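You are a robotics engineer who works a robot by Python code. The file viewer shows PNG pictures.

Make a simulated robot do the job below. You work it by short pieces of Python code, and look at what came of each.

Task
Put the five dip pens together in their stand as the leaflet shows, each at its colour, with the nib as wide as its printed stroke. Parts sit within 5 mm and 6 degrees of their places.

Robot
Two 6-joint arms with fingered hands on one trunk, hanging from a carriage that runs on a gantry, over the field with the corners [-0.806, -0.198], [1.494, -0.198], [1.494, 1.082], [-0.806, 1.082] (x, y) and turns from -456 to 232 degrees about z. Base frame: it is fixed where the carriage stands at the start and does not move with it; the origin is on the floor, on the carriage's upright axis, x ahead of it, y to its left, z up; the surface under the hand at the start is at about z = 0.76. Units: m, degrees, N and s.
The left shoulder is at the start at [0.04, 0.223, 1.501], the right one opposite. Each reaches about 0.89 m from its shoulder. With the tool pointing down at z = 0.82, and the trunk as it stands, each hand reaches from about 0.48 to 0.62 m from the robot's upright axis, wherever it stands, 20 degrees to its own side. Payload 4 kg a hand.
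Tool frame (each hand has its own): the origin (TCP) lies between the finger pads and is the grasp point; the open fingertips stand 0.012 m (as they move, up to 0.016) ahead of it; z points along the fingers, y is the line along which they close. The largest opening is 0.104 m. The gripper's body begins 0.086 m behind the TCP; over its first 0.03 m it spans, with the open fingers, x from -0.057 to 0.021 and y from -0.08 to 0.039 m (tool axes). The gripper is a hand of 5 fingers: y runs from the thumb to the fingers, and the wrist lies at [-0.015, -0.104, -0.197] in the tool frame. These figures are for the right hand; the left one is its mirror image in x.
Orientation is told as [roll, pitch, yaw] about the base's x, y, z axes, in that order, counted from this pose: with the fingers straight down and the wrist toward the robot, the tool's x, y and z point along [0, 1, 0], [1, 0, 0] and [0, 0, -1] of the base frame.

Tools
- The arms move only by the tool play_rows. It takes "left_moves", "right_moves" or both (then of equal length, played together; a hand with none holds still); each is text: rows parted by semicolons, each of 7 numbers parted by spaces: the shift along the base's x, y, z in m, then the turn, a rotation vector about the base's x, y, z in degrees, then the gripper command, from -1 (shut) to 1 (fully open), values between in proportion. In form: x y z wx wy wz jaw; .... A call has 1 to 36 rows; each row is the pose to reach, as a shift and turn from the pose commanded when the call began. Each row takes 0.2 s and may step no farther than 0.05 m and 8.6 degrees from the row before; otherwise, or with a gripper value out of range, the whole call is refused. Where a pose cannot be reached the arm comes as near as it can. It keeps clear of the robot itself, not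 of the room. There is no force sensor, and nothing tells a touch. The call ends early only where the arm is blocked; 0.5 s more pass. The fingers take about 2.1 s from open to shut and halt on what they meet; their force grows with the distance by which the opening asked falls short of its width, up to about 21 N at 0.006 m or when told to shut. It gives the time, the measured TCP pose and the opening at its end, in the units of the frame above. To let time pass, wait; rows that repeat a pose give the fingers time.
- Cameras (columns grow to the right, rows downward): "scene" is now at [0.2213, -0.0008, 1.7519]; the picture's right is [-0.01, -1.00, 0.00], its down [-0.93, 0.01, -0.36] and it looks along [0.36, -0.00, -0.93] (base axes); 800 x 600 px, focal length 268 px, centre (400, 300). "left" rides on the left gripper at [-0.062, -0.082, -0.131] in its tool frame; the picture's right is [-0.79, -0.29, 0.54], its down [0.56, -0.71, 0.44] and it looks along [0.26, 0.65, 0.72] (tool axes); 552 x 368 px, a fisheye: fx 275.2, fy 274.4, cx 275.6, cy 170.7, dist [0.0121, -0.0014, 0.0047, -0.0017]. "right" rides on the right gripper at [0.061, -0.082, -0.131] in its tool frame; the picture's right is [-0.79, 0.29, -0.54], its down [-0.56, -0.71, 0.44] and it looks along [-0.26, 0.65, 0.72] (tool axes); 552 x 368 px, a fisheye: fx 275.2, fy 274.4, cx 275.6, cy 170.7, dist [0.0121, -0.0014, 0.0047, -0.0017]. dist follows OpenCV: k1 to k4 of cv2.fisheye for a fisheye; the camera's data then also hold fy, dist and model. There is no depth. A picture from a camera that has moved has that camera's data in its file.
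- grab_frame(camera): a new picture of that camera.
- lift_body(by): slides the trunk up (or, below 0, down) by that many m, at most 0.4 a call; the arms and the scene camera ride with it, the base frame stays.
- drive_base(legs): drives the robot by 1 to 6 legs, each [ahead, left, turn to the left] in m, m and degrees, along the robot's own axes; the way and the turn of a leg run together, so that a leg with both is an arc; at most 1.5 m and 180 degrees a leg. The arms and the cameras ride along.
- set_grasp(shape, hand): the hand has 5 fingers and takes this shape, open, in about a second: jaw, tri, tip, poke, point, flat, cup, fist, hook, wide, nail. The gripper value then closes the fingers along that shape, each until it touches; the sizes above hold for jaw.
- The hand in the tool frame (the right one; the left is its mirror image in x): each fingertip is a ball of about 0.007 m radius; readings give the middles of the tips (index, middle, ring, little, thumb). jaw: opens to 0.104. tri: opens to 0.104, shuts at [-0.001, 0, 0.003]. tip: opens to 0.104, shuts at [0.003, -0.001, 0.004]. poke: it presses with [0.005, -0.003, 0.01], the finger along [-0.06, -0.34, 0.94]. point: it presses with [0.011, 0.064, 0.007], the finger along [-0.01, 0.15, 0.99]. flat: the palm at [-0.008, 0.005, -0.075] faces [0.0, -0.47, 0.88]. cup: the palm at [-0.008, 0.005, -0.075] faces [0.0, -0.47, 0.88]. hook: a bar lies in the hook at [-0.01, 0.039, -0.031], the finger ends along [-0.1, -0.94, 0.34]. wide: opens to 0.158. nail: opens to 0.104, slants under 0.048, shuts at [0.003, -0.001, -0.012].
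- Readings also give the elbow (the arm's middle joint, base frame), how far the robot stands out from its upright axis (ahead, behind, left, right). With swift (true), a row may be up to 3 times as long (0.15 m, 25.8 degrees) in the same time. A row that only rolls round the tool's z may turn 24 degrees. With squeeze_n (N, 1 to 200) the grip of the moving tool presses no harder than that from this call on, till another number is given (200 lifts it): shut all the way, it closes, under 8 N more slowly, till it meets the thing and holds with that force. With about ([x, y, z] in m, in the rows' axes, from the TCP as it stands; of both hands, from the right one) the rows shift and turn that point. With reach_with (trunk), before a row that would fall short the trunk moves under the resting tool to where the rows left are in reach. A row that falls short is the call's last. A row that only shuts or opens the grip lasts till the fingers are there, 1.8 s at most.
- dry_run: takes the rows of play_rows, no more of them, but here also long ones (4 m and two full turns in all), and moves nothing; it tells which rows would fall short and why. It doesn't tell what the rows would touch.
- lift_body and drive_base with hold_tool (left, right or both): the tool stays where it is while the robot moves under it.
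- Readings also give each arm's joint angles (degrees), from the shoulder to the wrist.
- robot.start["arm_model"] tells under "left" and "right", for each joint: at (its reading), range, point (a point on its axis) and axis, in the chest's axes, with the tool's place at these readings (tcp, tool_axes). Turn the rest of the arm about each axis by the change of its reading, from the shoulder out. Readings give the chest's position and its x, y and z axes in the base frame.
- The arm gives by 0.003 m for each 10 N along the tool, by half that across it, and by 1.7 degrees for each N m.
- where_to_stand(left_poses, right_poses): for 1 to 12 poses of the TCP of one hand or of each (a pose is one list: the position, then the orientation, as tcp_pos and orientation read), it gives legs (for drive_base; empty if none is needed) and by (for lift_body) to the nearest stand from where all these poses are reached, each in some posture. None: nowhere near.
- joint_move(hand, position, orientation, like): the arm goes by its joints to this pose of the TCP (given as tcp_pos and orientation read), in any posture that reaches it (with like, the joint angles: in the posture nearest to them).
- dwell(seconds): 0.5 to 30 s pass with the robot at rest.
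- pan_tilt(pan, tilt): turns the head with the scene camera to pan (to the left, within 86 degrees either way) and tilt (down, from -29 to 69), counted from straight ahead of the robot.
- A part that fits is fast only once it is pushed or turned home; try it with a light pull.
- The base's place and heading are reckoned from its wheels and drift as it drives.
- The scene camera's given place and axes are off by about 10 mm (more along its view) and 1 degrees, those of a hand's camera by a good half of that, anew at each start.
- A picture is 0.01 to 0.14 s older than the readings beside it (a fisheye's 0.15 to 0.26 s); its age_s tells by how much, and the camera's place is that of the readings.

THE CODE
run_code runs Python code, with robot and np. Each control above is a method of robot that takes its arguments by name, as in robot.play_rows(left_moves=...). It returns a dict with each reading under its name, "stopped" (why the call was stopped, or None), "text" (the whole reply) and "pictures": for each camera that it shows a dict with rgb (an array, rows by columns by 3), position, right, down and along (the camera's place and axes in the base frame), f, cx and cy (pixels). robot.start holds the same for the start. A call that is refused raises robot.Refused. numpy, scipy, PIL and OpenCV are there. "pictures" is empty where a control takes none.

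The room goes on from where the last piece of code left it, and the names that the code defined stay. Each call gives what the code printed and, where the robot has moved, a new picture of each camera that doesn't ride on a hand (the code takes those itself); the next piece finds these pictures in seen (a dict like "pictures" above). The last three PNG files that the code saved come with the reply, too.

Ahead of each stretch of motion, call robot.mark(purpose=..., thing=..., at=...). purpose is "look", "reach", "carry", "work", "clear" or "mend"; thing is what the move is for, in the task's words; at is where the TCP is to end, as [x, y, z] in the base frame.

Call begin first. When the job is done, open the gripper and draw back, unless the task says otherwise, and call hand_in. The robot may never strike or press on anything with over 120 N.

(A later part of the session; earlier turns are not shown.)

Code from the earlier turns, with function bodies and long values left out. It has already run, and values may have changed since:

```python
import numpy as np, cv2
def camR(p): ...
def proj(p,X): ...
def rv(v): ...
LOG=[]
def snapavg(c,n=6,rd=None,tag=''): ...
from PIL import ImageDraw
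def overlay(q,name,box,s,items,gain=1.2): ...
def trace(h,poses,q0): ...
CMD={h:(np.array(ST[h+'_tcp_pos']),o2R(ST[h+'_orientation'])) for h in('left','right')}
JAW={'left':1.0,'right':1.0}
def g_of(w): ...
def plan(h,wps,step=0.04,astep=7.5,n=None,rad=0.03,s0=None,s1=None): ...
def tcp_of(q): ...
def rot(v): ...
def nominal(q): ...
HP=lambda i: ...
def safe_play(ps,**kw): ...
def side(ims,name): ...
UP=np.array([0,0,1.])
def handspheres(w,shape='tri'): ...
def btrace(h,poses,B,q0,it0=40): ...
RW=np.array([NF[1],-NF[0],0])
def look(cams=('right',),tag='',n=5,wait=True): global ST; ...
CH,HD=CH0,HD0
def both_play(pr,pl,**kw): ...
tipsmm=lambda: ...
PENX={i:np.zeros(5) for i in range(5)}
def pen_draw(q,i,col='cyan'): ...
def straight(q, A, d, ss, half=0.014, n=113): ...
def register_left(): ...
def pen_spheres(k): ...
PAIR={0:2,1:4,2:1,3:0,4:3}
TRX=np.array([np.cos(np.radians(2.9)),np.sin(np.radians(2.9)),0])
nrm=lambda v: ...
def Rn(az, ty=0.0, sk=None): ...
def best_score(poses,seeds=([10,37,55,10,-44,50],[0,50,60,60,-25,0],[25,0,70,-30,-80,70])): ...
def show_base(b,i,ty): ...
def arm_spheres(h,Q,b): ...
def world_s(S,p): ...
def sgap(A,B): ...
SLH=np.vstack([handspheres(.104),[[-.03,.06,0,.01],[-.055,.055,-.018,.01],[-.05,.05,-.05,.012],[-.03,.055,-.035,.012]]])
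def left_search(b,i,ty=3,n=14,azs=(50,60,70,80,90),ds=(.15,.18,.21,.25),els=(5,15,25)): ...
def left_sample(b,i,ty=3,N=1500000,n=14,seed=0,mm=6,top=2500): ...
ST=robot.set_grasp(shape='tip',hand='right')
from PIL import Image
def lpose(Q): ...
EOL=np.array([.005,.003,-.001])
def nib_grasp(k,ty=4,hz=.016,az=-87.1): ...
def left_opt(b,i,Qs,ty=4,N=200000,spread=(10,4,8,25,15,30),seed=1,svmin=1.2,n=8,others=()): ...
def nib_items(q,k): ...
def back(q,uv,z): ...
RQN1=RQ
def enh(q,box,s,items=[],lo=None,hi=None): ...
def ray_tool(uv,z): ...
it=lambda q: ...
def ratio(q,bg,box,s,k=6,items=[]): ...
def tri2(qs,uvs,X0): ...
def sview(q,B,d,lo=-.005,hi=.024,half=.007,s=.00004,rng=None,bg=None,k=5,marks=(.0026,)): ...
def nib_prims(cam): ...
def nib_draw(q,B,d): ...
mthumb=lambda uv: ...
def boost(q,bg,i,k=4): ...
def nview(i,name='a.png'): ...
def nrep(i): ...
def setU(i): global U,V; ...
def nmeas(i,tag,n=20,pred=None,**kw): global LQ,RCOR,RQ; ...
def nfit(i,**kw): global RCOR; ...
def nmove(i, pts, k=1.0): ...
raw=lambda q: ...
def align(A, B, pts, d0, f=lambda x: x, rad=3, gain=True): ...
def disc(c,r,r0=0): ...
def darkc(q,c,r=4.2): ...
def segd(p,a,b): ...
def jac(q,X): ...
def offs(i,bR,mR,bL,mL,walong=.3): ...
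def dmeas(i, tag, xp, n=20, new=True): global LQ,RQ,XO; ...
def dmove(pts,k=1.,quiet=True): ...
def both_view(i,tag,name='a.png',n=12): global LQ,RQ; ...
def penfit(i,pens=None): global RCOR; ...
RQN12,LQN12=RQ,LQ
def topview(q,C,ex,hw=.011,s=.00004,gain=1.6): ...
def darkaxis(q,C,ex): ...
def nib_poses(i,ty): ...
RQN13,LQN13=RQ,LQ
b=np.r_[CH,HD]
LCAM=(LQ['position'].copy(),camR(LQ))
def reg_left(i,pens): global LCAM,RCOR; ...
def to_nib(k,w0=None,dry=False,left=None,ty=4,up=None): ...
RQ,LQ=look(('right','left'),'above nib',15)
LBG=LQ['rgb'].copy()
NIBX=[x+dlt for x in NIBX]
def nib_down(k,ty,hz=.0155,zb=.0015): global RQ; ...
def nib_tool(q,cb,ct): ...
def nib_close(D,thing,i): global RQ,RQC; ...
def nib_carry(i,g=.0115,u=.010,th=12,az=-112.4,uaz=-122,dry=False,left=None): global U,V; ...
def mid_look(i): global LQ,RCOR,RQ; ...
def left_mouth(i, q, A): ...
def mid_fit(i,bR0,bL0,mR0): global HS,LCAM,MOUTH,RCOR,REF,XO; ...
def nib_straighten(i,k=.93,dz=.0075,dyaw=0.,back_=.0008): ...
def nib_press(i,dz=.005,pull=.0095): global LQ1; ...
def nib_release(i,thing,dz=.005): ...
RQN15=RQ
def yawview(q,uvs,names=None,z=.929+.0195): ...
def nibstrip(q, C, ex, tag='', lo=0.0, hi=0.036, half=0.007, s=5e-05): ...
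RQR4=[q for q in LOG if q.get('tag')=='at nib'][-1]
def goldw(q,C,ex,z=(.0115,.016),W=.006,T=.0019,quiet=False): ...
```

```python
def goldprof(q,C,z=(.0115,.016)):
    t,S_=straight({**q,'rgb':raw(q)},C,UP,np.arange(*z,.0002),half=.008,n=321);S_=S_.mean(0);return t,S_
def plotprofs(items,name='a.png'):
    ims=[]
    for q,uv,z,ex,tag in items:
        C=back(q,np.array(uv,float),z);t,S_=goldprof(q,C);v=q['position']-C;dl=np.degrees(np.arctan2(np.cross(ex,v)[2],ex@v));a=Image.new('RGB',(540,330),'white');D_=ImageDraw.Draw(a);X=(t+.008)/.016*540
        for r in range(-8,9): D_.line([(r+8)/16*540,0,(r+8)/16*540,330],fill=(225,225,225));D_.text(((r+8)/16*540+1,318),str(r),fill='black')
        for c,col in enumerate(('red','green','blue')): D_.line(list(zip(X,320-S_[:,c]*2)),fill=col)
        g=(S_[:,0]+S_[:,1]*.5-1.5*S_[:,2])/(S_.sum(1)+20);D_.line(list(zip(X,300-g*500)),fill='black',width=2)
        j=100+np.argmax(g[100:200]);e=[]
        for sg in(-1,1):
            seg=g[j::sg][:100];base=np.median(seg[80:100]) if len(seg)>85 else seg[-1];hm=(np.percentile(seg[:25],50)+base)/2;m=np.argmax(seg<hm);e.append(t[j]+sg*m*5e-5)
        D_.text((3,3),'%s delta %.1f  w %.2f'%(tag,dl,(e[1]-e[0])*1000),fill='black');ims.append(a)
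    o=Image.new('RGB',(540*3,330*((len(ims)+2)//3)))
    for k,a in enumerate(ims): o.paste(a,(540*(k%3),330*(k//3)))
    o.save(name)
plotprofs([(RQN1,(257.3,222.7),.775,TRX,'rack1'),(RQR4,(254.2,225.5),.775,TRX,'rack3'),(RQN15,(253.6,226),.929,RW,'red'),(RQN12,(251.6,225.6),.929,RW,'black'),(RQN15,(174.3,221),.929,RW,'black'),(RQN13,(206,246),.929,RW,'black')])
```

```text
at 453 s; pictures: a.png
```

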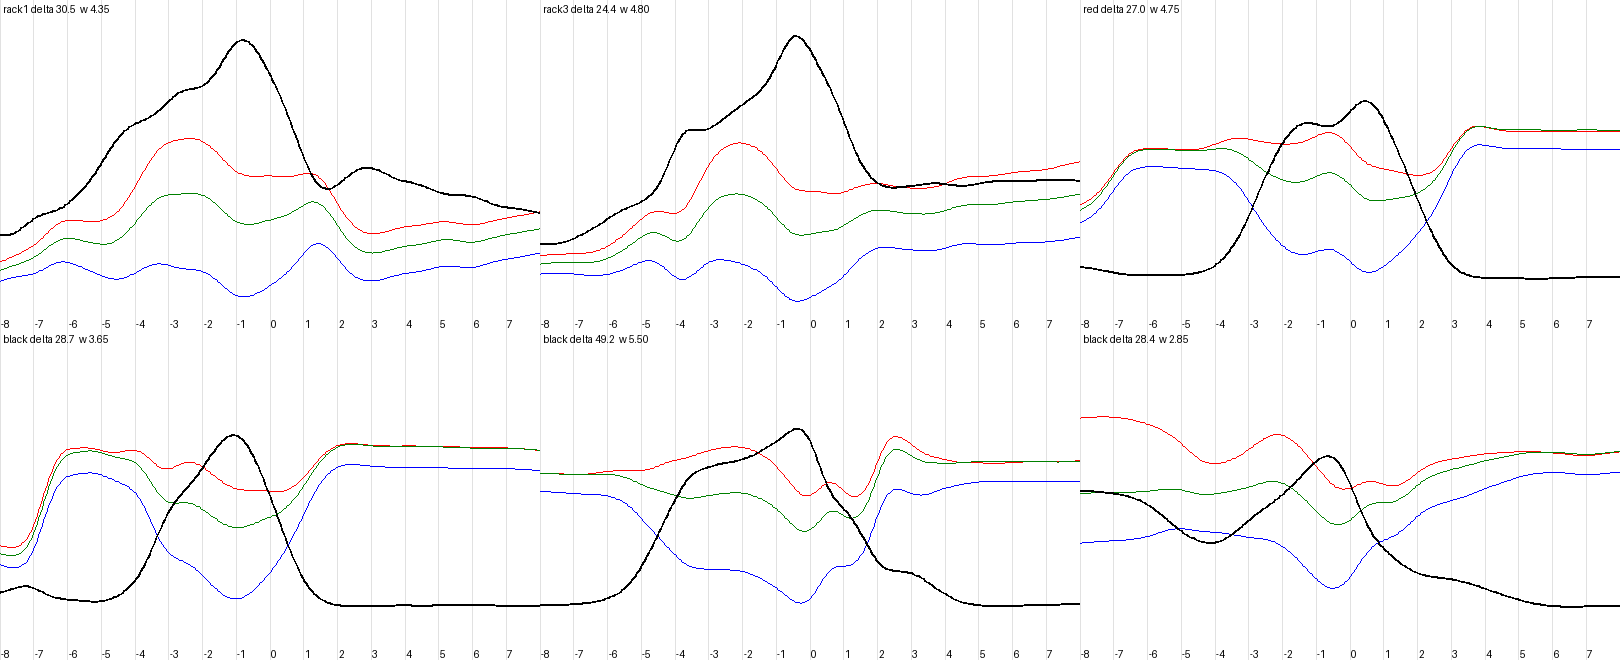

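```python
def spin(i,deg,thing,sq=3,w=.018,D=np.zeros(3)):
    global RQS
    p0=CMD['right'];robot.mark(purpose="work",thing=thing,at=list(ST['right_tcp_pos']))
    pre=[(p0[0]+D,p0[1])] if np.any(D) else [];p0=(p0[0]+D,p0[1])
    safe_play(pre+[p0],rj=[JAW['right']]*len(pre)+[-1],squeeze_n=sq,quiet=True);print('closed',tipsmm(),ST['right_gripper_width']);RQS=snapavg('right',4,ST,'spin closed')
    X=p0[0]+p0[1]@np.array([.0035,-.0015,0]);n=max(2,int(abs(deg)/4.5+.99));ps=[(X+rv(UP*deg*a)@(p0[0]-X),rv(UP*deg*a)@p0[1]) for a in np.arange(1,n+1)/n]
    safe_play(ps,quiet=True);print('turned',tipsmm(),ST['right_orientation'])
    robot.mark(purpose="clear",thing=thing,at=list(np.array(ST['right_tcp_pos'])+[0,0,.04]))
    safe_play([ps[-1]],rj=[g_of(w)],quiet=True);both_view(i,'nib spun %d'%i,'b.png',n=20);nominal(RQ)
spin(1,8.5,"3 mm nib");RQN16=RQ
c2=proj(RQ,HP(0)+[0,0,.142])[0].astype(int)
side([overlay(RQS,None,(245,200,295,240),10,[],1.5),overlay(RQ,None,(245,200,295,240),12,[],1.5),overlay(RQ,None,(c2[0]-22,c2[1]-15,c2[0]+18,c2[1]+25),12,[],1.5)],'a.png')
```

```text
closed [[6.6, 4.1, 3.9], [-9.6, -4.2, -48.7], [0.2, -8.2, 3.5]] 0.0
turned [[5.9, 6.0, 4.9], [-10.2, -3.9, -52.0], [-1.5, -5.7, 4.3]] [-1.2, -2.1, -133.9]
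at 458 s; pictures: scene, b.png, a.png
```

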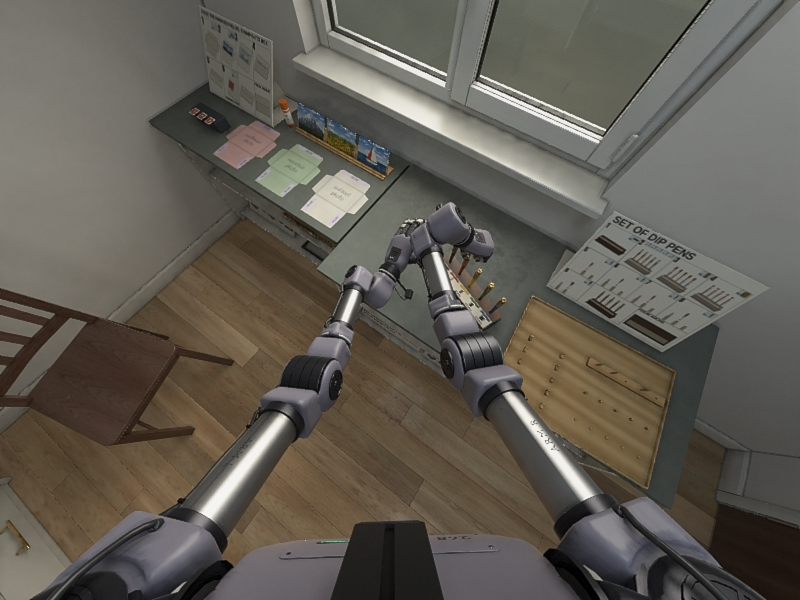

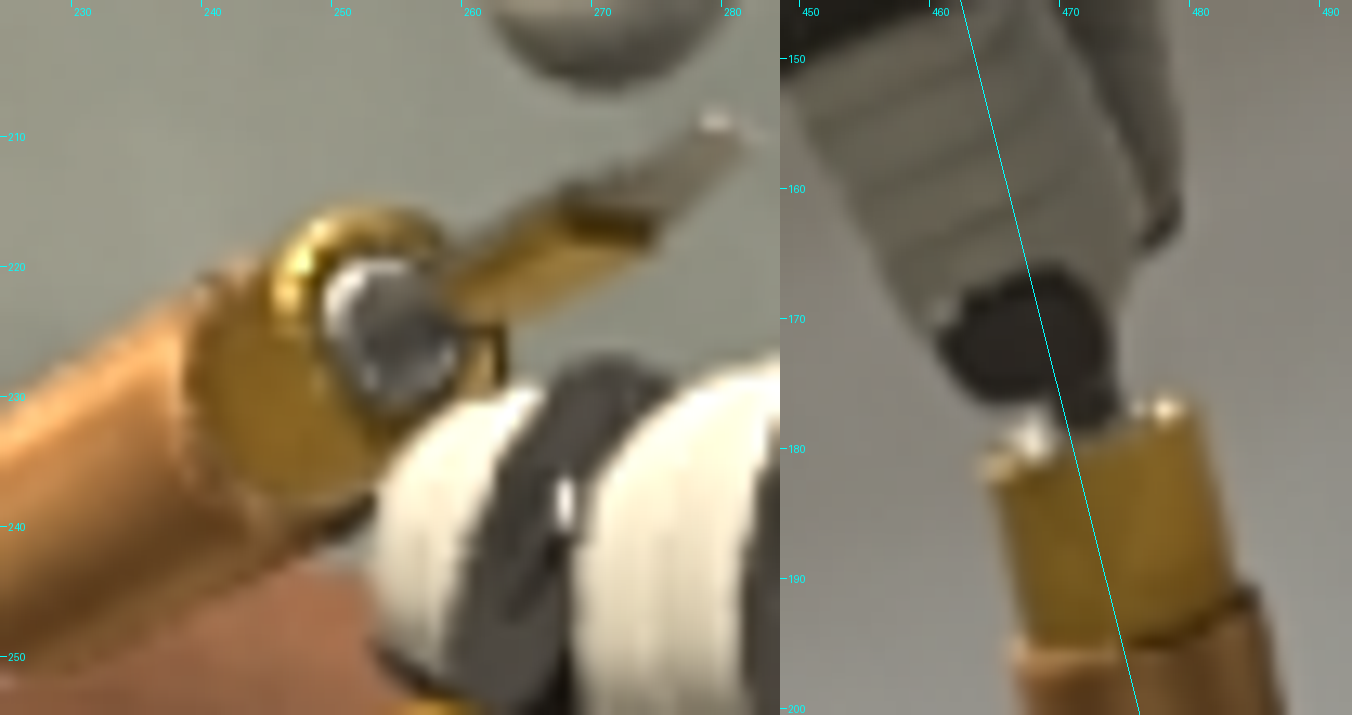

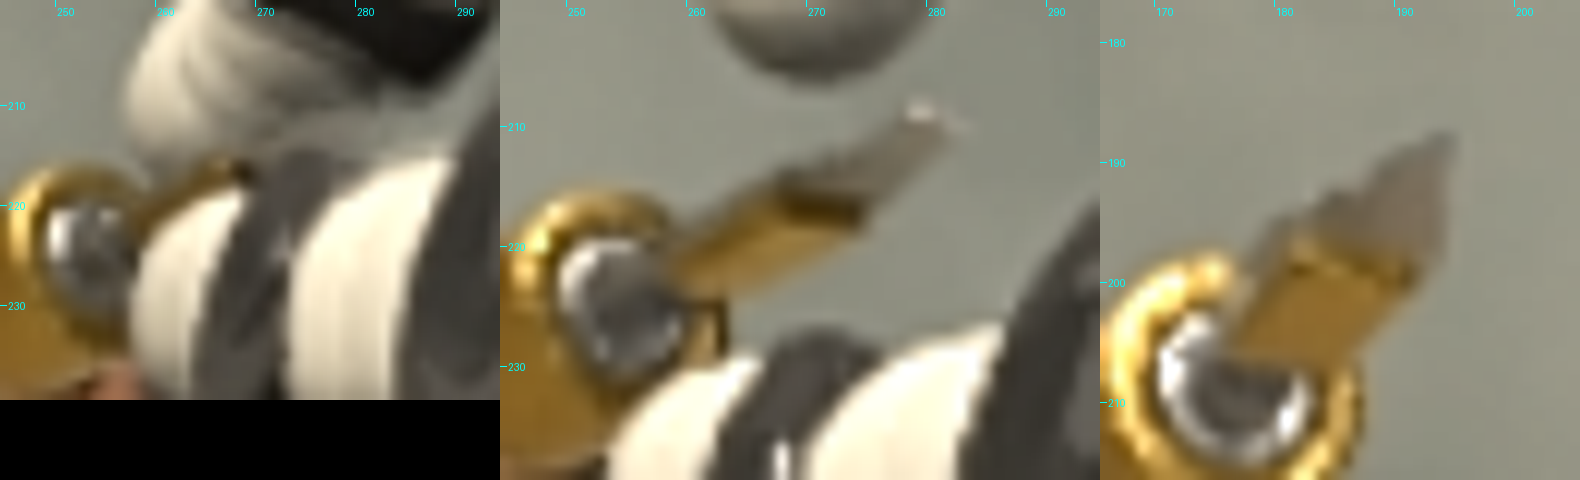

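```python
side(yawview(RQ,[(271,217.),(186.5,198.3)]),'b.png');darkaxis(RQ,back(RQ,np.array([271,217.]),.9485),RW)
plotprofs([(RQN16,(254.7,224.8),.929,RW,'red'),(RQN16,(176.3,208.5),.929,RW,'black'),(RQN15,(253.6,226),.929,RW,'red before')])
```

```text
[np.float64(6.1), np.float64(5.4), np.float64(4.6)]
at 458 s; pictures: b.png, a.png
```

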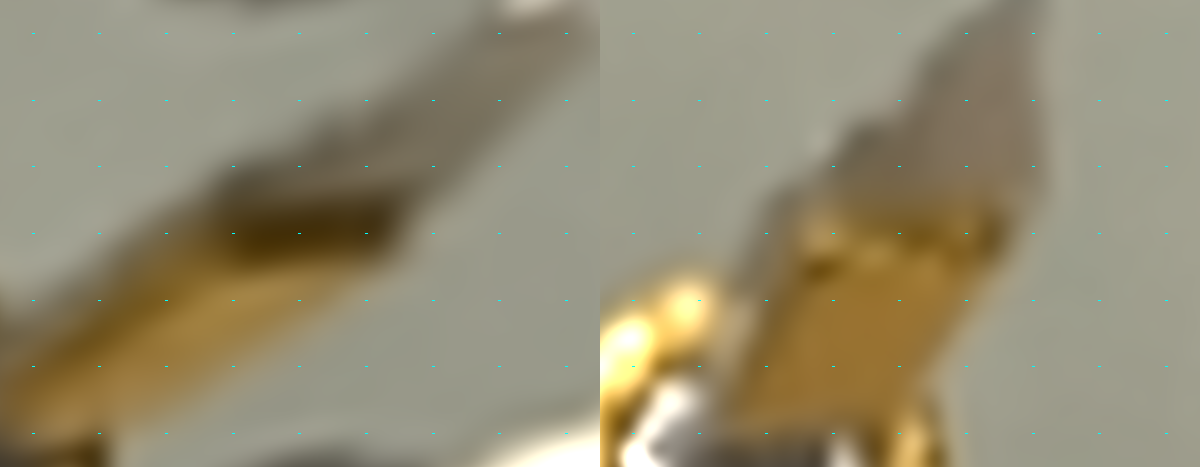

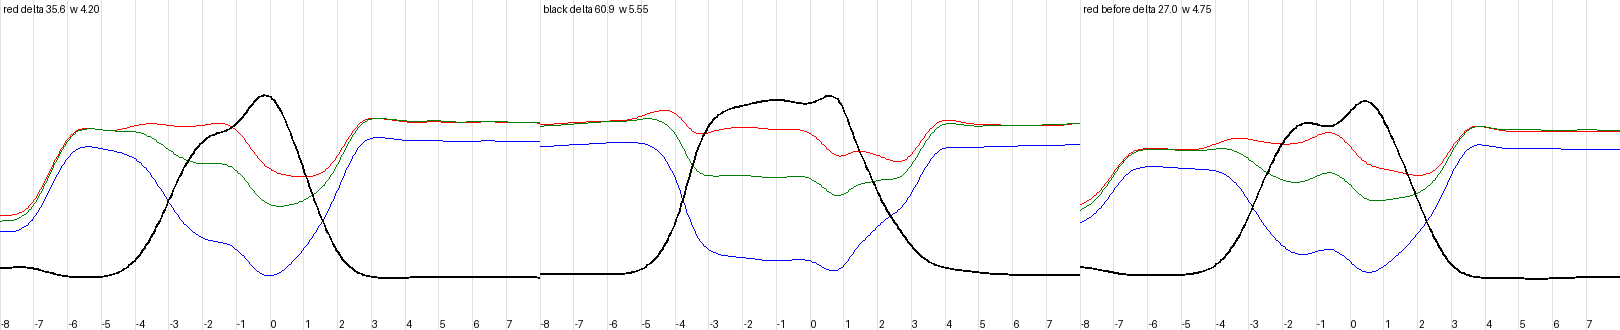

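```python
spin(1,-4.2,"3 mm nib");RQN17=RQ
c2=proj(RQ,HP(0)+[0,0,.142])[0].astype(int)
side([overlay(RQ,None,(245,200,295,240),14,[],1.5),overlay(RQ,None,(c2[0]-22,c2[1]-15,c2[0]+18,c2[1]+25),14,[],1.5)],'a.png')
```

```text
closed [[5.9, 4.1, 5.4], [-10.4, -3.6, -51.9], [-0.5, -9.4, 2.4]] 0.0
turned [[5.9, 4.1, 5.4], [-10.1, -3.8, -53.5], [-0.5, -9.4, 2.4]] [-1.3, -2.3, -137.8]
at 463 s; pictures: scene, b.png, a.png
```

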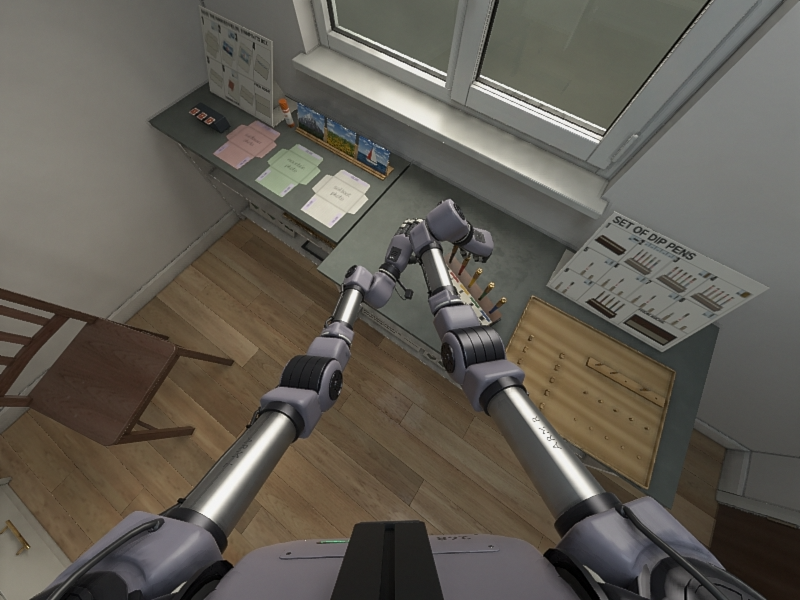

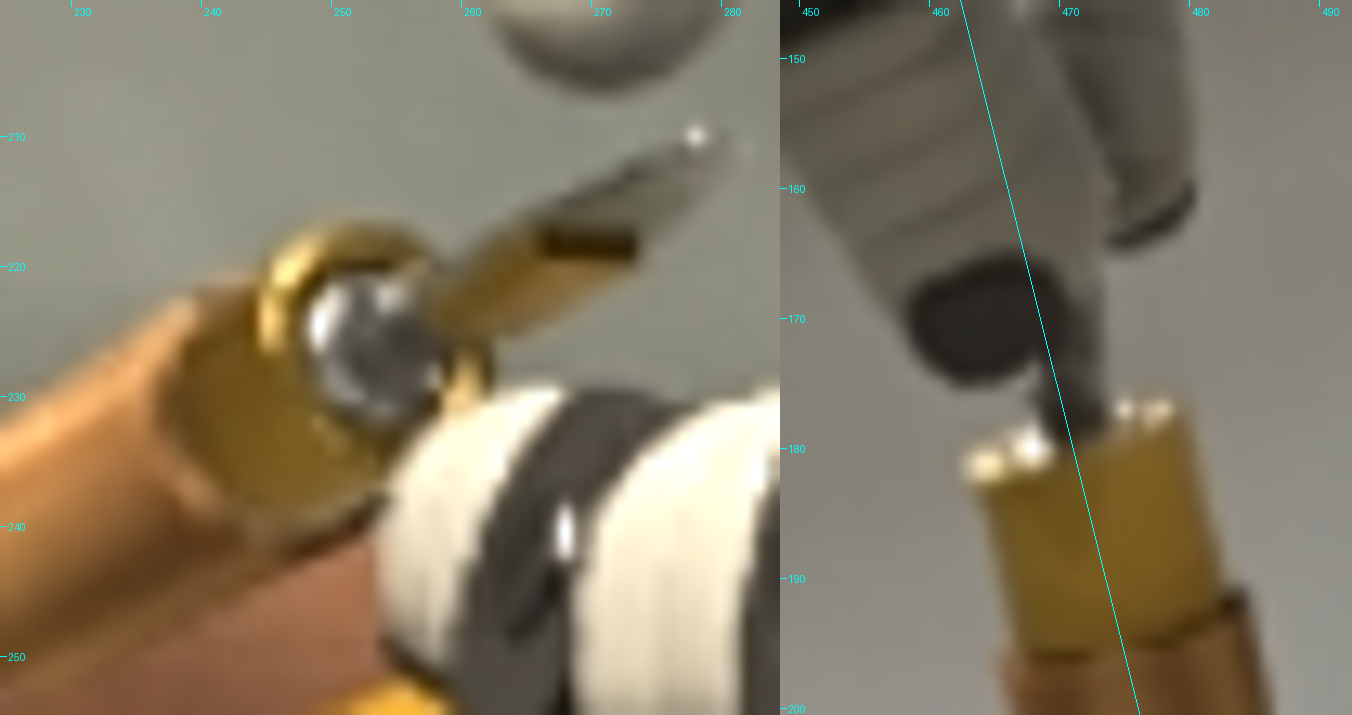

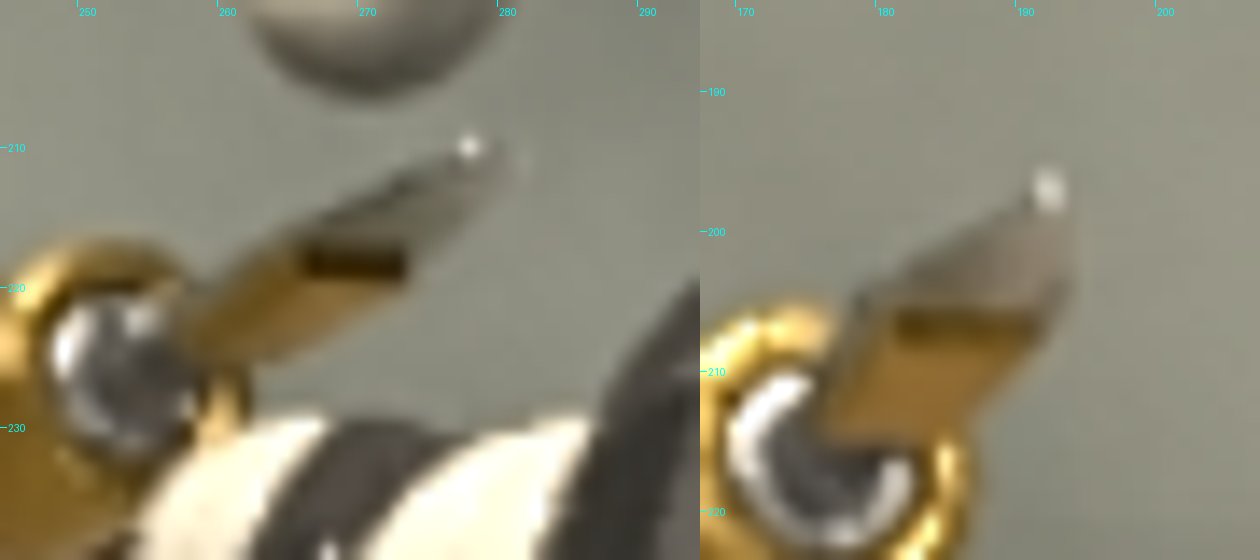

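```python
side(yawview(RQ,[(269.8,218.3),(186.3,207)]),'b.png');darkaxis(RQ,back(RQ,np.array([269.8,218.3]),.9485),RW);darkaxis(RQ,back(RQ,np.array([186.3,207]),.9485),RW)
plotprofs([(RQN17,(253.3,226.2),.929,RW,'red'),(RQN17,(175.5,216),.929,RW,'black'),(RQN16,(254.7,224.8),.929,RW,'red before')])
```

```text
[np.float64(5.0), np.float64(5.1), np.float64(5.3)]
[np.float64(9.7), np.float64(8.2), np.float64(7.8)]
at 463 s; pictures: b.png, a.png
```

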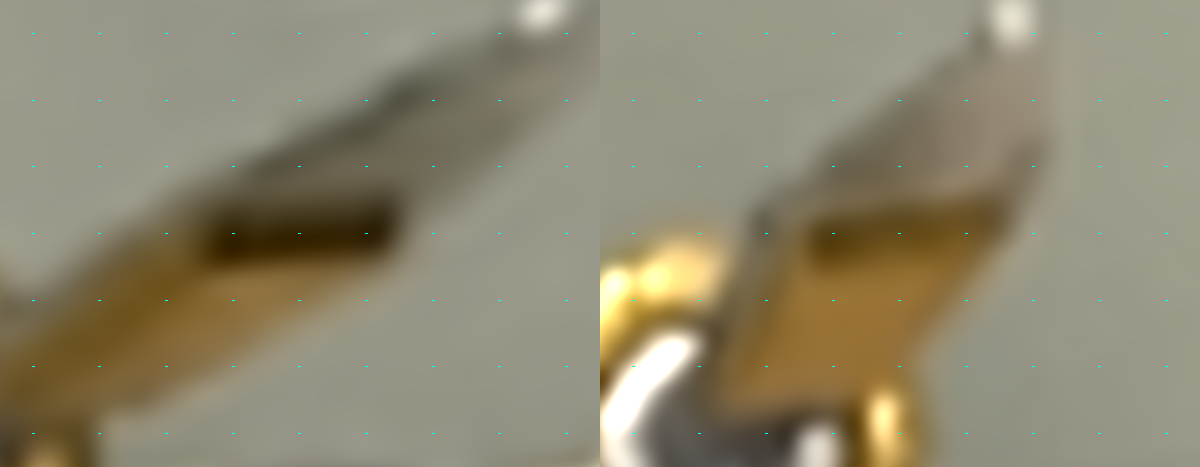

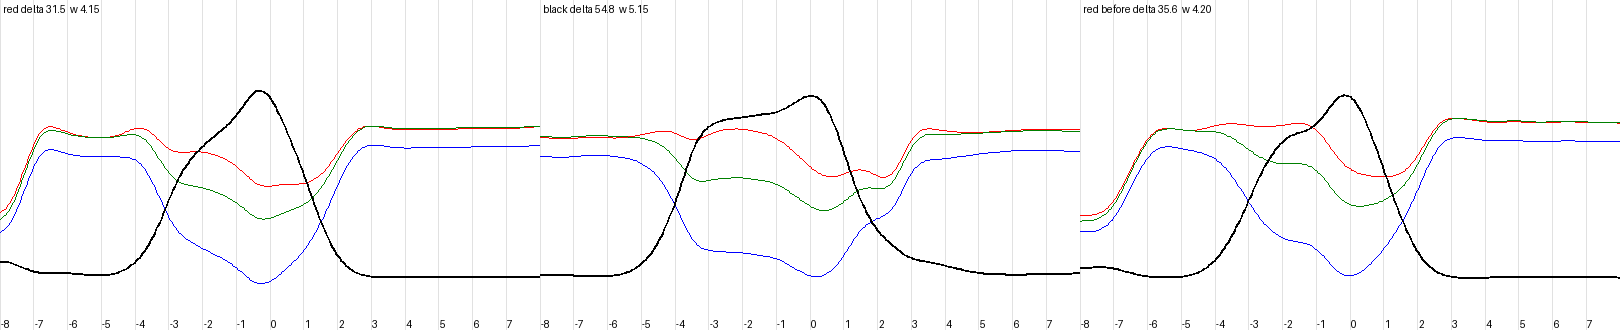

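```python
SK=25.5
def nib_poses(i,ty):
    k=PAIR[i];R1_=Rn(-87.1,ty);R2_=Rn(-112.4,2);R3_=rot(np.cross(UP,[-.53,-.85,0])*np.radians(12))@R2_
    return [(NIBX[k]+[-.003,0,.019],R1_),(NIBX[k]+[0,0,.07],R1_),(np.array([NIBX[k][0]+.08,-.23,.895]),Rn(-95,ty)),(np.array([.17,-.23,.95]),Rn(-104,ty)),(HP(4)+[-.03,-.05,.17],Rn(-108,ty)),(HP(i)+[0,0,.165],R3_),(HP(i)+[0,0,.145],R3_),(HP(i)+[0,0,.14],R2_)]
for i in(2,3,4): show_base(b,i,3.5)
print('pen 2');o2=left_opt(b,2,np.array([33,-12,33,115,-45,-105.]),n=4,spread=(12,5,12,30,25,35),N=400000)
print('pen 3');o3=left_opt(b,3,np.array([33,-12,33,115,-45,-105.]),n=4,spread=(12,5,12,30,25,35),N=400000)
print('pen 4');o4=left_opt(b,4,np.array([33,-12,33,115,-45,-105.]),n=4,spread=(12,5,12,30,25,35),N=400000)
Bs=np.array([[x,y,z,h] for x in np.arange(.20,.34,.01) for y in np.arange(.44,.53,.01) for z in(1.3887,) for h in np.arange(-62,-46,2)])
sc=[]
for i in range(2,5):
    M,SV,QS=btrace('right',nib_poses(i,3.5),Bs,[10,37,55,10,-44,50]);sc.append((M.min(0),SV.min(0)))
for sel in([0,1,2],[1,2]):
    Mm=np.min([sc[s][0] for s in sel],0);Sm=np.min([sc[s][1] for s in sel],0);S_=np.minimum(Mm/10,Sm/3.5);print(sel)
    for j in np.argsort(-S_)[:5]: print(Bs[j].round(3),Mm[j].round(1),Sm[j].round(1))
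```

```text
[  0.338    0.4438   1.3887 -54.2   ] pen 2 tilt 3.5 margin [50. 40. 50. 24. 17. 14. 14.  7.] sv [ 6.   6.5  7.7  9.4 11.5  9.2  8.9  8.7]
      [-16.  43.  65.   5. -35.  71.] [-26.  51.  78.   9. -41.  78.] [ 22.   1.  84. -38. -98.  70.] [ 34. -12.  57. -47. -93.  88.]
[  0.338    0.4438   1.3887 -54.2   ] pen 3 tilt 3.5 margin [52. 44. 45. 24. 17.  9. 12.  6.] sv [ 7.1  7.8  8.7  9.4 11.5 11.3 11.  10.7]
      [-14.  39.  70.   0. -41.  72.] [-22.  47.  82.   5. -49.  77.] [ 22.   1.  84. -38. -98.  70.] [ 25. -10.  72. -47. -95.  82.]
[  0.338    0.4438   1.3887 -54.2   ] pen 4 tilt 3.5 margin [33. 39. 39. 24. 17.  6.  9.  6.] sv [ 3.5  4.1  5.6  9.4 11.5 11.4 11.6 11.7]
      [-13.  47.  48.  21. -22.  56.] [-27.  56.  64.  20. -27.  71.] [ 22.   1.  84. -38. -98.  70.] [ 17.  -7.  85. -45. -97.  77.]
pen 2
0.303 0.239 59.0 11.0 [505. 258.] 37 84 0.89 [  36.  -13.   29.  135.  -48. -123.] 1.3 [ 0.624 -0.155  0.985]
0.311 0.252 61.0 5.0 [507. 217.] 77 102 0.87 [  32.  -11.   30.  138.  -45. -123.] 1.5 [ 0.635 -0.134  0.948]
0.314 0.253 61.0 5.0 [488. 214.] 71 88 0.87 [  33.  -12.   30.  131.  -44. -117.] 1.4 [ 0.625 -0.138  0.945]
0.316 0.254 60.0 4.0 [510. 195.] 94 100 0.87 [  32.  -11.   31.  135.  -41. -121.] 1.4 [ 0.64  -0.133  0.931]
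pen 3
0.379 0.29 57.0 1.0 [501. 269.] 67 125 0.85 [  30.  -11.   29.  139.  -70. -130.] 1.6 [ 0.595 -0.087  0.993]
0.38 0.273 53.0 4.0 [501. 250.] 36 102 0.87 [  34.  -12.   29.  130.  -65. -128.] 1.4 [ 0.586 -0.117  1.   ]
0.38 0.28 54.0 2.0 [482. 224.] 70 93 0.86 [  32.  -12.   29.  128.  -57. -117.] 1.3 [ 0.589 -0.113  0.954]
0.382 0.279 54.0 2.0 [513. 220.] 96 99 0.85 [  30.  -11.   30.  134.  -53. -119.] 1.4 [ 0.608 -0.113  0.945]
pen 4
0.48 0.319 49.0 1.0 [480. 259.] 86 122 0.84 [  30.  -11.   30.  129.  -70. -115.] 1.5 [ 0.565 -0.077  0.973]
0.481 0.311 47.0 1.0 [518. 265.] 115 120 0.84 [  30.  -11.   28.  136.  -64. -116.] 1.2 [ 0.587 -0.089  0.964]
0.484 0.309 47.0 1.0 [494. 237.] 75 116 0.85 [  32.  -11.   29.  127.  -69. -121.] 1.3 [ 0.566 -0.091  0.978]
0.493 0.304 45.0 5.0 [496. 272.] 69 111 0.87 [  33.  -12.   29.  127.  -68. -115.] 1.3 [ 0.565 -0.1    0.995]
[0, 1, 2]
[  0.3     0.49    1.389 -54.   ] 10.6 3.5
[  0.28    0.49    1.389 -52.   ] 10.1 3.5
[  0.3     0.48    1.389 -54.   ] 9.8 3.9
[  0.27    0.48    1.389 -52.   ] 9.7 3.7
[  0.29    0.49    1.389 -52.   ] 9.6 3.8
[1, 2]
[  0.23    0.51    1.389 -50.   ] 13.4 4.8
[  0.24    0.51    1.389 -52.   ] 14.3 4.6
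[  0.22    0.5     1.389 -50.   ] 12.9 4.9
[  0.24    0.51    1.389 -50.   ] 12.8 4.6
[  0.23    0.52    1.389 -48.   ] 13.1 4.5
at 463 s; pictures: none, as the robot has not moved
```

```python
def both_gap(pr,pl,w=.018):
    Tr=trace('right',pr,ST['right_joint angles']);Tl=trace('left',pl,ST['left_joint angles']);b=np.r_[CH,HD]
    g=[round(sgap(np.vstack([world_s(SLH,p2),arm_spheres('left',t2[:6],b)]),np.vstack([world_s(handspheres(w,'tip'),p1),arm_spheres('right',t1[:6],b)]))) for p1,p2,t1,t2 in zip(pr,pl,Tr,Tl)]
    PS_=np.vstack([pen_spheres(k) for k in range(5)]);print('arm gap',min(g),'left to pens',round(min(sgap(world_s(SLH,p),PS_) for p in pl)),'left margin',Tl[:,7].min().round(1),'sv',Tl[:,8].min().round(1))
TY=3.;EO=np.array([.005,.001,-.002])
pr=to_nib(1,ty=TY,up=.042);PLe=o2[2];pl=[CMD['left']]*3+plan('left',[(PLe[0]-EOL,PLe[1])],step=.02,astep=5,n=len(pr)-5);pl+=[pl[-1]]*2;both_gap(pr,pl)
print(np.array([p[0] for p in pr[:6]]).round(4))
```

```text
[ -1.  12.  43.  53.  63.  70.  90. 121. 149. 153. 165. 187. 217. 251. 276. 289. 295.]
n 17 pens -1.0 left hand 62 margin 10.0 sv 6.2 maxdq 11.0 end [-23.  49.  73.   9. -38.  75.]
arm gap 62 left to pens 84 left margin 4.9 sv 1.2
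[[ 0.5054 -0.208   0.9639]
 [ 0.4925 -0.2102  0.9884]
 [ 0.4489 -0.2137  0.9903]
 [ 0.4048 -0.2171  0.988 ]
 [ 0.3608 -0.2204  0.9857]
 [ 0.317  -0.2224  0.9797]]
at 463 s; pictures: none, as the robot has not moved
```

```python
def go_nib(k,thing,pr,pl=None):
    global RQ,LQ,LBG,LCAM
    robot.mark(purpose="reach",thing=thing,at=list(nib_grasp(k)[0]));rj=[JAW['right']]*3+[g_of(.015)]*(len(pr)-3)
    if pl: both_play(pr,pl,rj=rj)
    else: safe_play(pr,rj=rj)
    RQ,LQ=look(('right','left'),'above nib',15);nominal(RQ);LBG=LQ['rgb'].copy();print(tipsmm())
    if pl: nominal(LQ);LCAM=(LQ['position'].copy(),camR(LQ))
    register_left()
    for j in range(5): PENX[j]=np.zeros(5)
    side([overlay(RQ,None,(215,212,270,257),14,nib_items(RQ,k),1.5),overlay(LQ,None,(330,130,552,350),2.9,sum([pen_draw(LQ,i) for i in range(4)],[]),1.4)],'a.png')
go_nib(1,"6 mm nib",pr,pl)
```

```text
right n 17 t 466.4 pos [-0.0637, -0.2057, 0.8244] err mm [ 5.6  0.4 -3.3] deg [-0.16  0.16  0.17] w 0.0173 q [-22.4, 47.9, 0.0, 73.0, 7.8, -38.3, 75.6] chest [0.3365, 0.4428, 1.3887]
left n 17 t 466.4 pos [0.6237, -0.1359, 0.944] err mm [ 3.6  4.8 -1.6] deg [ 0.2  -0.21  0.4 ] w 0.1037 q [32.0, -12.0, 0.0, 32.2, 130.0, -43.4, -116.4] chest [0.3365, 0.4428, 1.3887]
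[[7.1, 13.4, 4.3], [-10.1, -4.6, -47.5], [0.4, -15.8, 2.9]]
at 467 s; pictures: scene, a.png
```

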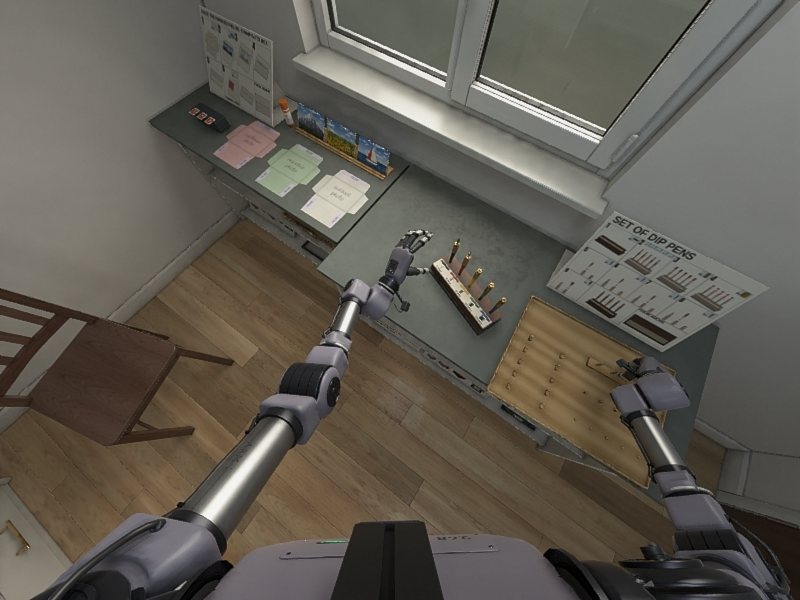

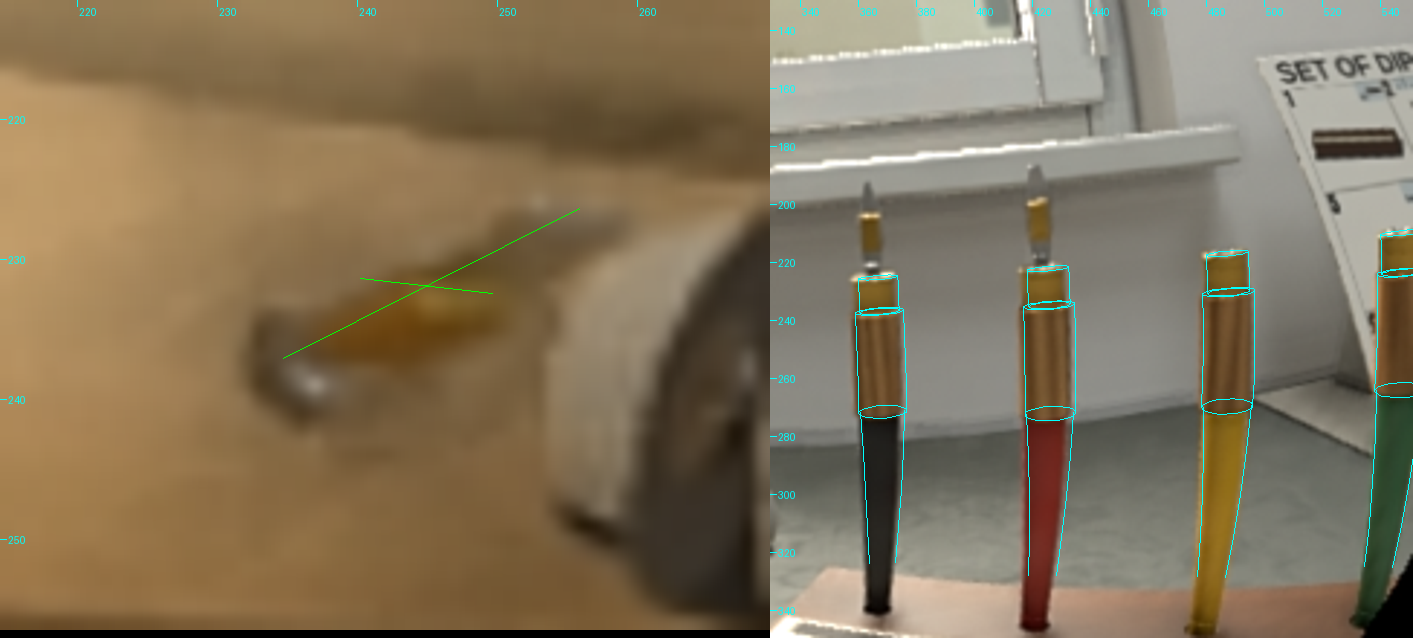

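```python
def nib_adjust(k,cb,ct):
    global NIBX
    Cb=back(RQ,np.array(cb,float),.776);Ct=back(RQ,np.array(ct,float),.806);print((Cb-NIBX[k])*1000,(Ct-NIBX[k])*1000);dlt=((Cb+Ct)/2-NIBX[k])*[1,1,0];NIBX=[x+dlt for x in NIBX]
nib_adjust(1,(235.6,237.8),(255.7,227.2));PINCH=np.array([.0038,-.0016,.0035]);nib_down(1,TY,zb=.0003)
```

```text
[-0.1921  0.7631  1.    ] [ 0.1567  0.6289 31.    ]
tray clear 4.9
[-17.1  44.   65.    7.2 -34.6  70.6   0.   48.9   5.9  -1. ]
right n 5 t 468.1 pos [-0.065, -0.2033, 0.7952] err mm [ 5.1  1.2 -2.1] deg [-0.45  0.28  0.24] w 0.0173 q [-17.5, 43.2, 0.0, 65.4, 4.9, -34.5, 72.3] chest [0.3364, 0.4428, 1.3887]
[[7.1, 13.4, 4.3], [-10.1, -4.6, -47.5], [0.4, -15.8, 2.9]] [ 4.6 -0.6  4.7]
at 469 s; pictures: scene, a.png
```

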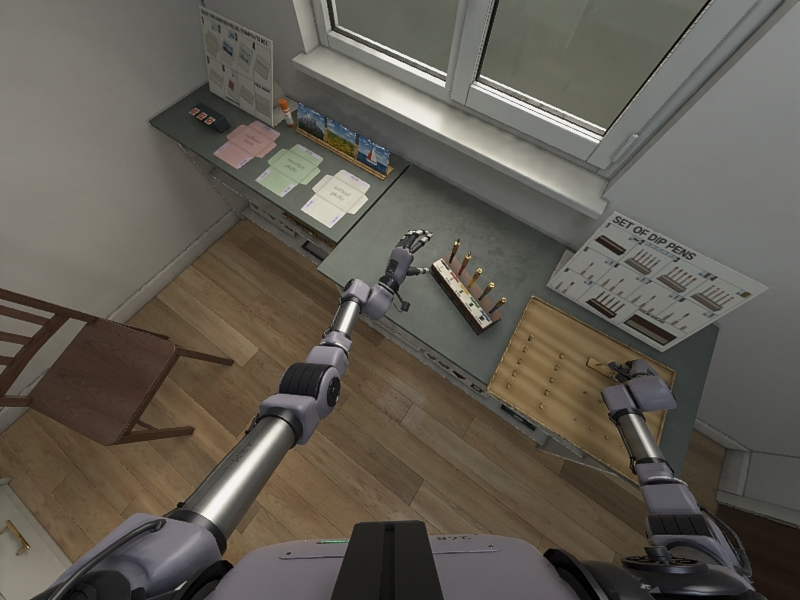

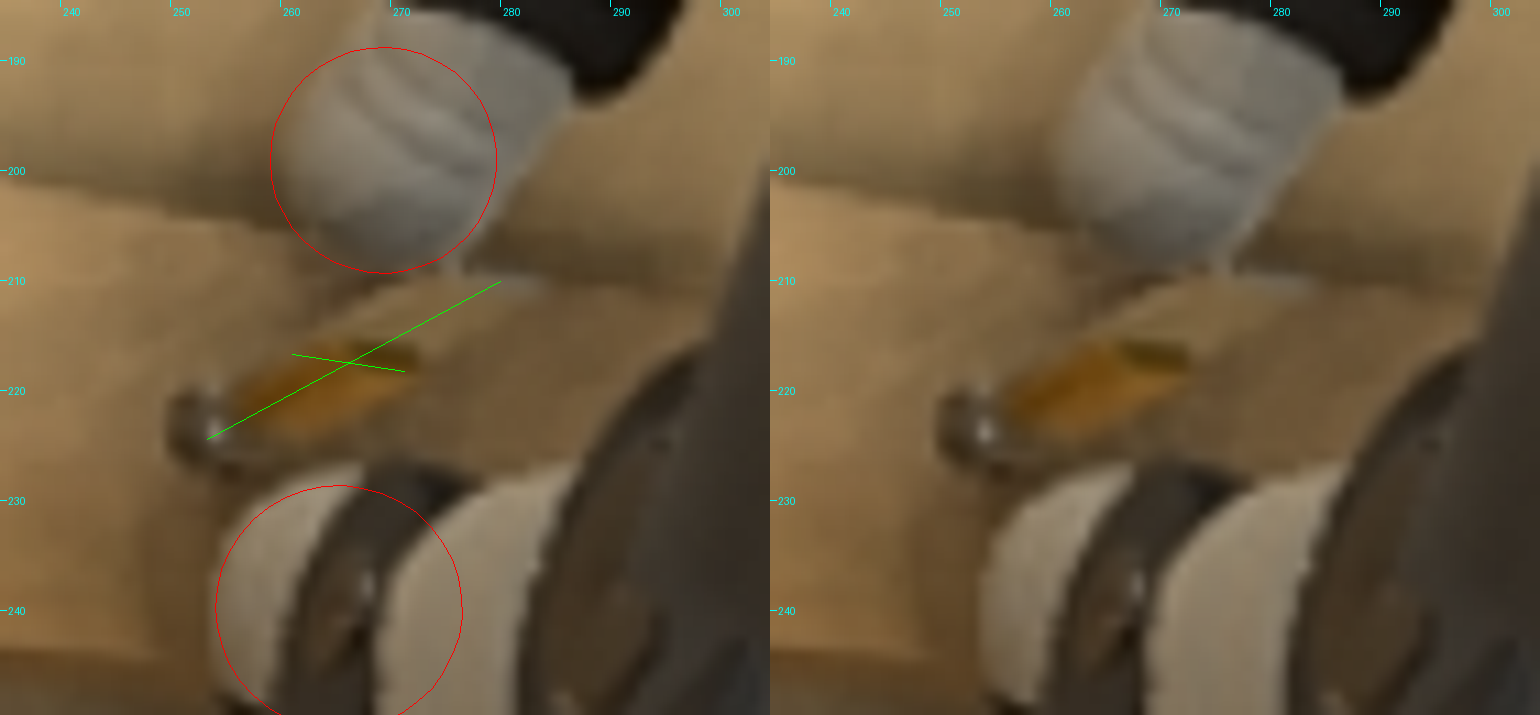

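```python
C=nib_tool(RQ,(253.2,223.6),(279.7,209.7));P,R=tcp_of(RQ);D=C-(P+R@np.array([.0039,-.0016,.0035]));print(D*1000);RQR1=RQ
nib_close(D*[.8,.6,.6],"6 mm nib",2)
```

```text
nib in tool [ 5.1 -0.6  4.7] lean [-1.  -0.1]
[ 0.6677 -1.3937 -1.1769]
[[5.9, 4.3, 4.0], [-10.4, -3.3, -54.5], [-0.9, -6.9, 1.3]] [-0.0651, -0.2051, 0.7942]
[[5.8, 5.3, 4.6], [-10.5, -3.2, -57.4], [-0.6, -7.6, 2.7]]
at 473 s; pictures: scene, a.png
```

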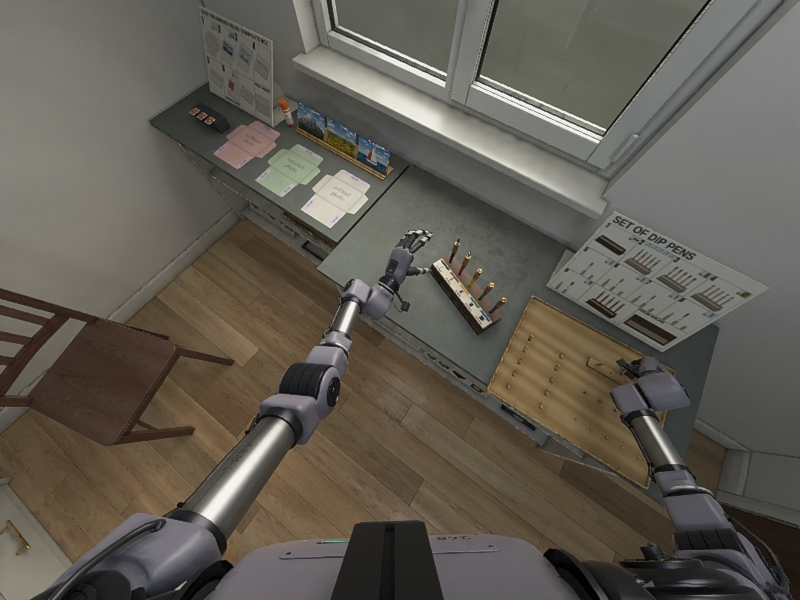

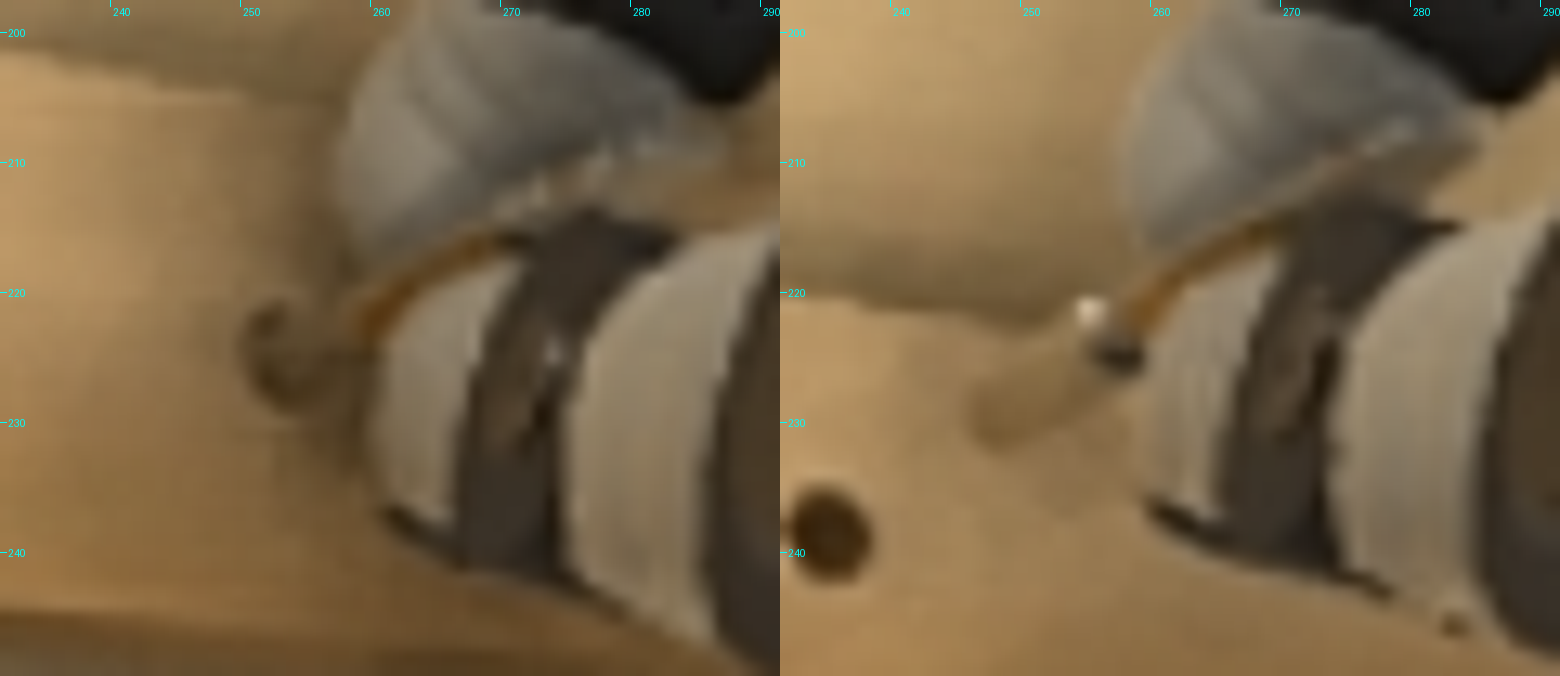

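```python
HS=(ray_tool([249,228.8],.0282),nrm(np.array([-.01,.045,-1])));print(HS);b=np.r_[CH,HD]
ps=nib_carry(2,u=.011);safe_play(ps);mid_look(2)
```

```text
(array([ 0.0043, -0.0015,  0.0282]), array([-0.01  ,  0.045 , -0.9989]))
[289. 273. 253. 226. 199. 177. 162. 154. 139. 109.  78.  58.  49.  32.  30.  17.  11.]
n 17 pens 11.0 left hand 109 margin 12.0 sv 6.6 maxdq 9.0 end [  35.   -9.   64.  -36. -101.   81.]
margins [43. 43. 45. 49. 42. 34. 28. 24. 20. 18. 16. 15. 14. 12. 12. 12. 12.] arm gap 109
final [ 32.9 -11.1  59.  -47.2 -92.9  86.9   0.    7.3   9.   -1. ]
right n 17 t 476.4 pos [0.4618, -0.1811, 0.9658] err mm [ 5.5  2.6 -4.4] deg [-0.12  0.3   0.6 ] w 0.0003 q [35.6, -9.7, 0.0, 62.9, -37.0, -99.9, 81.6] chest [0.3364, 0.4428, 1.3887]
[[5.8, 5.3, 4.6], [-10.5, -3.2, -57.4], [-0.2, -6.9, 2.5]]
at 477 s; pictures: scene, a.png, b.png
```

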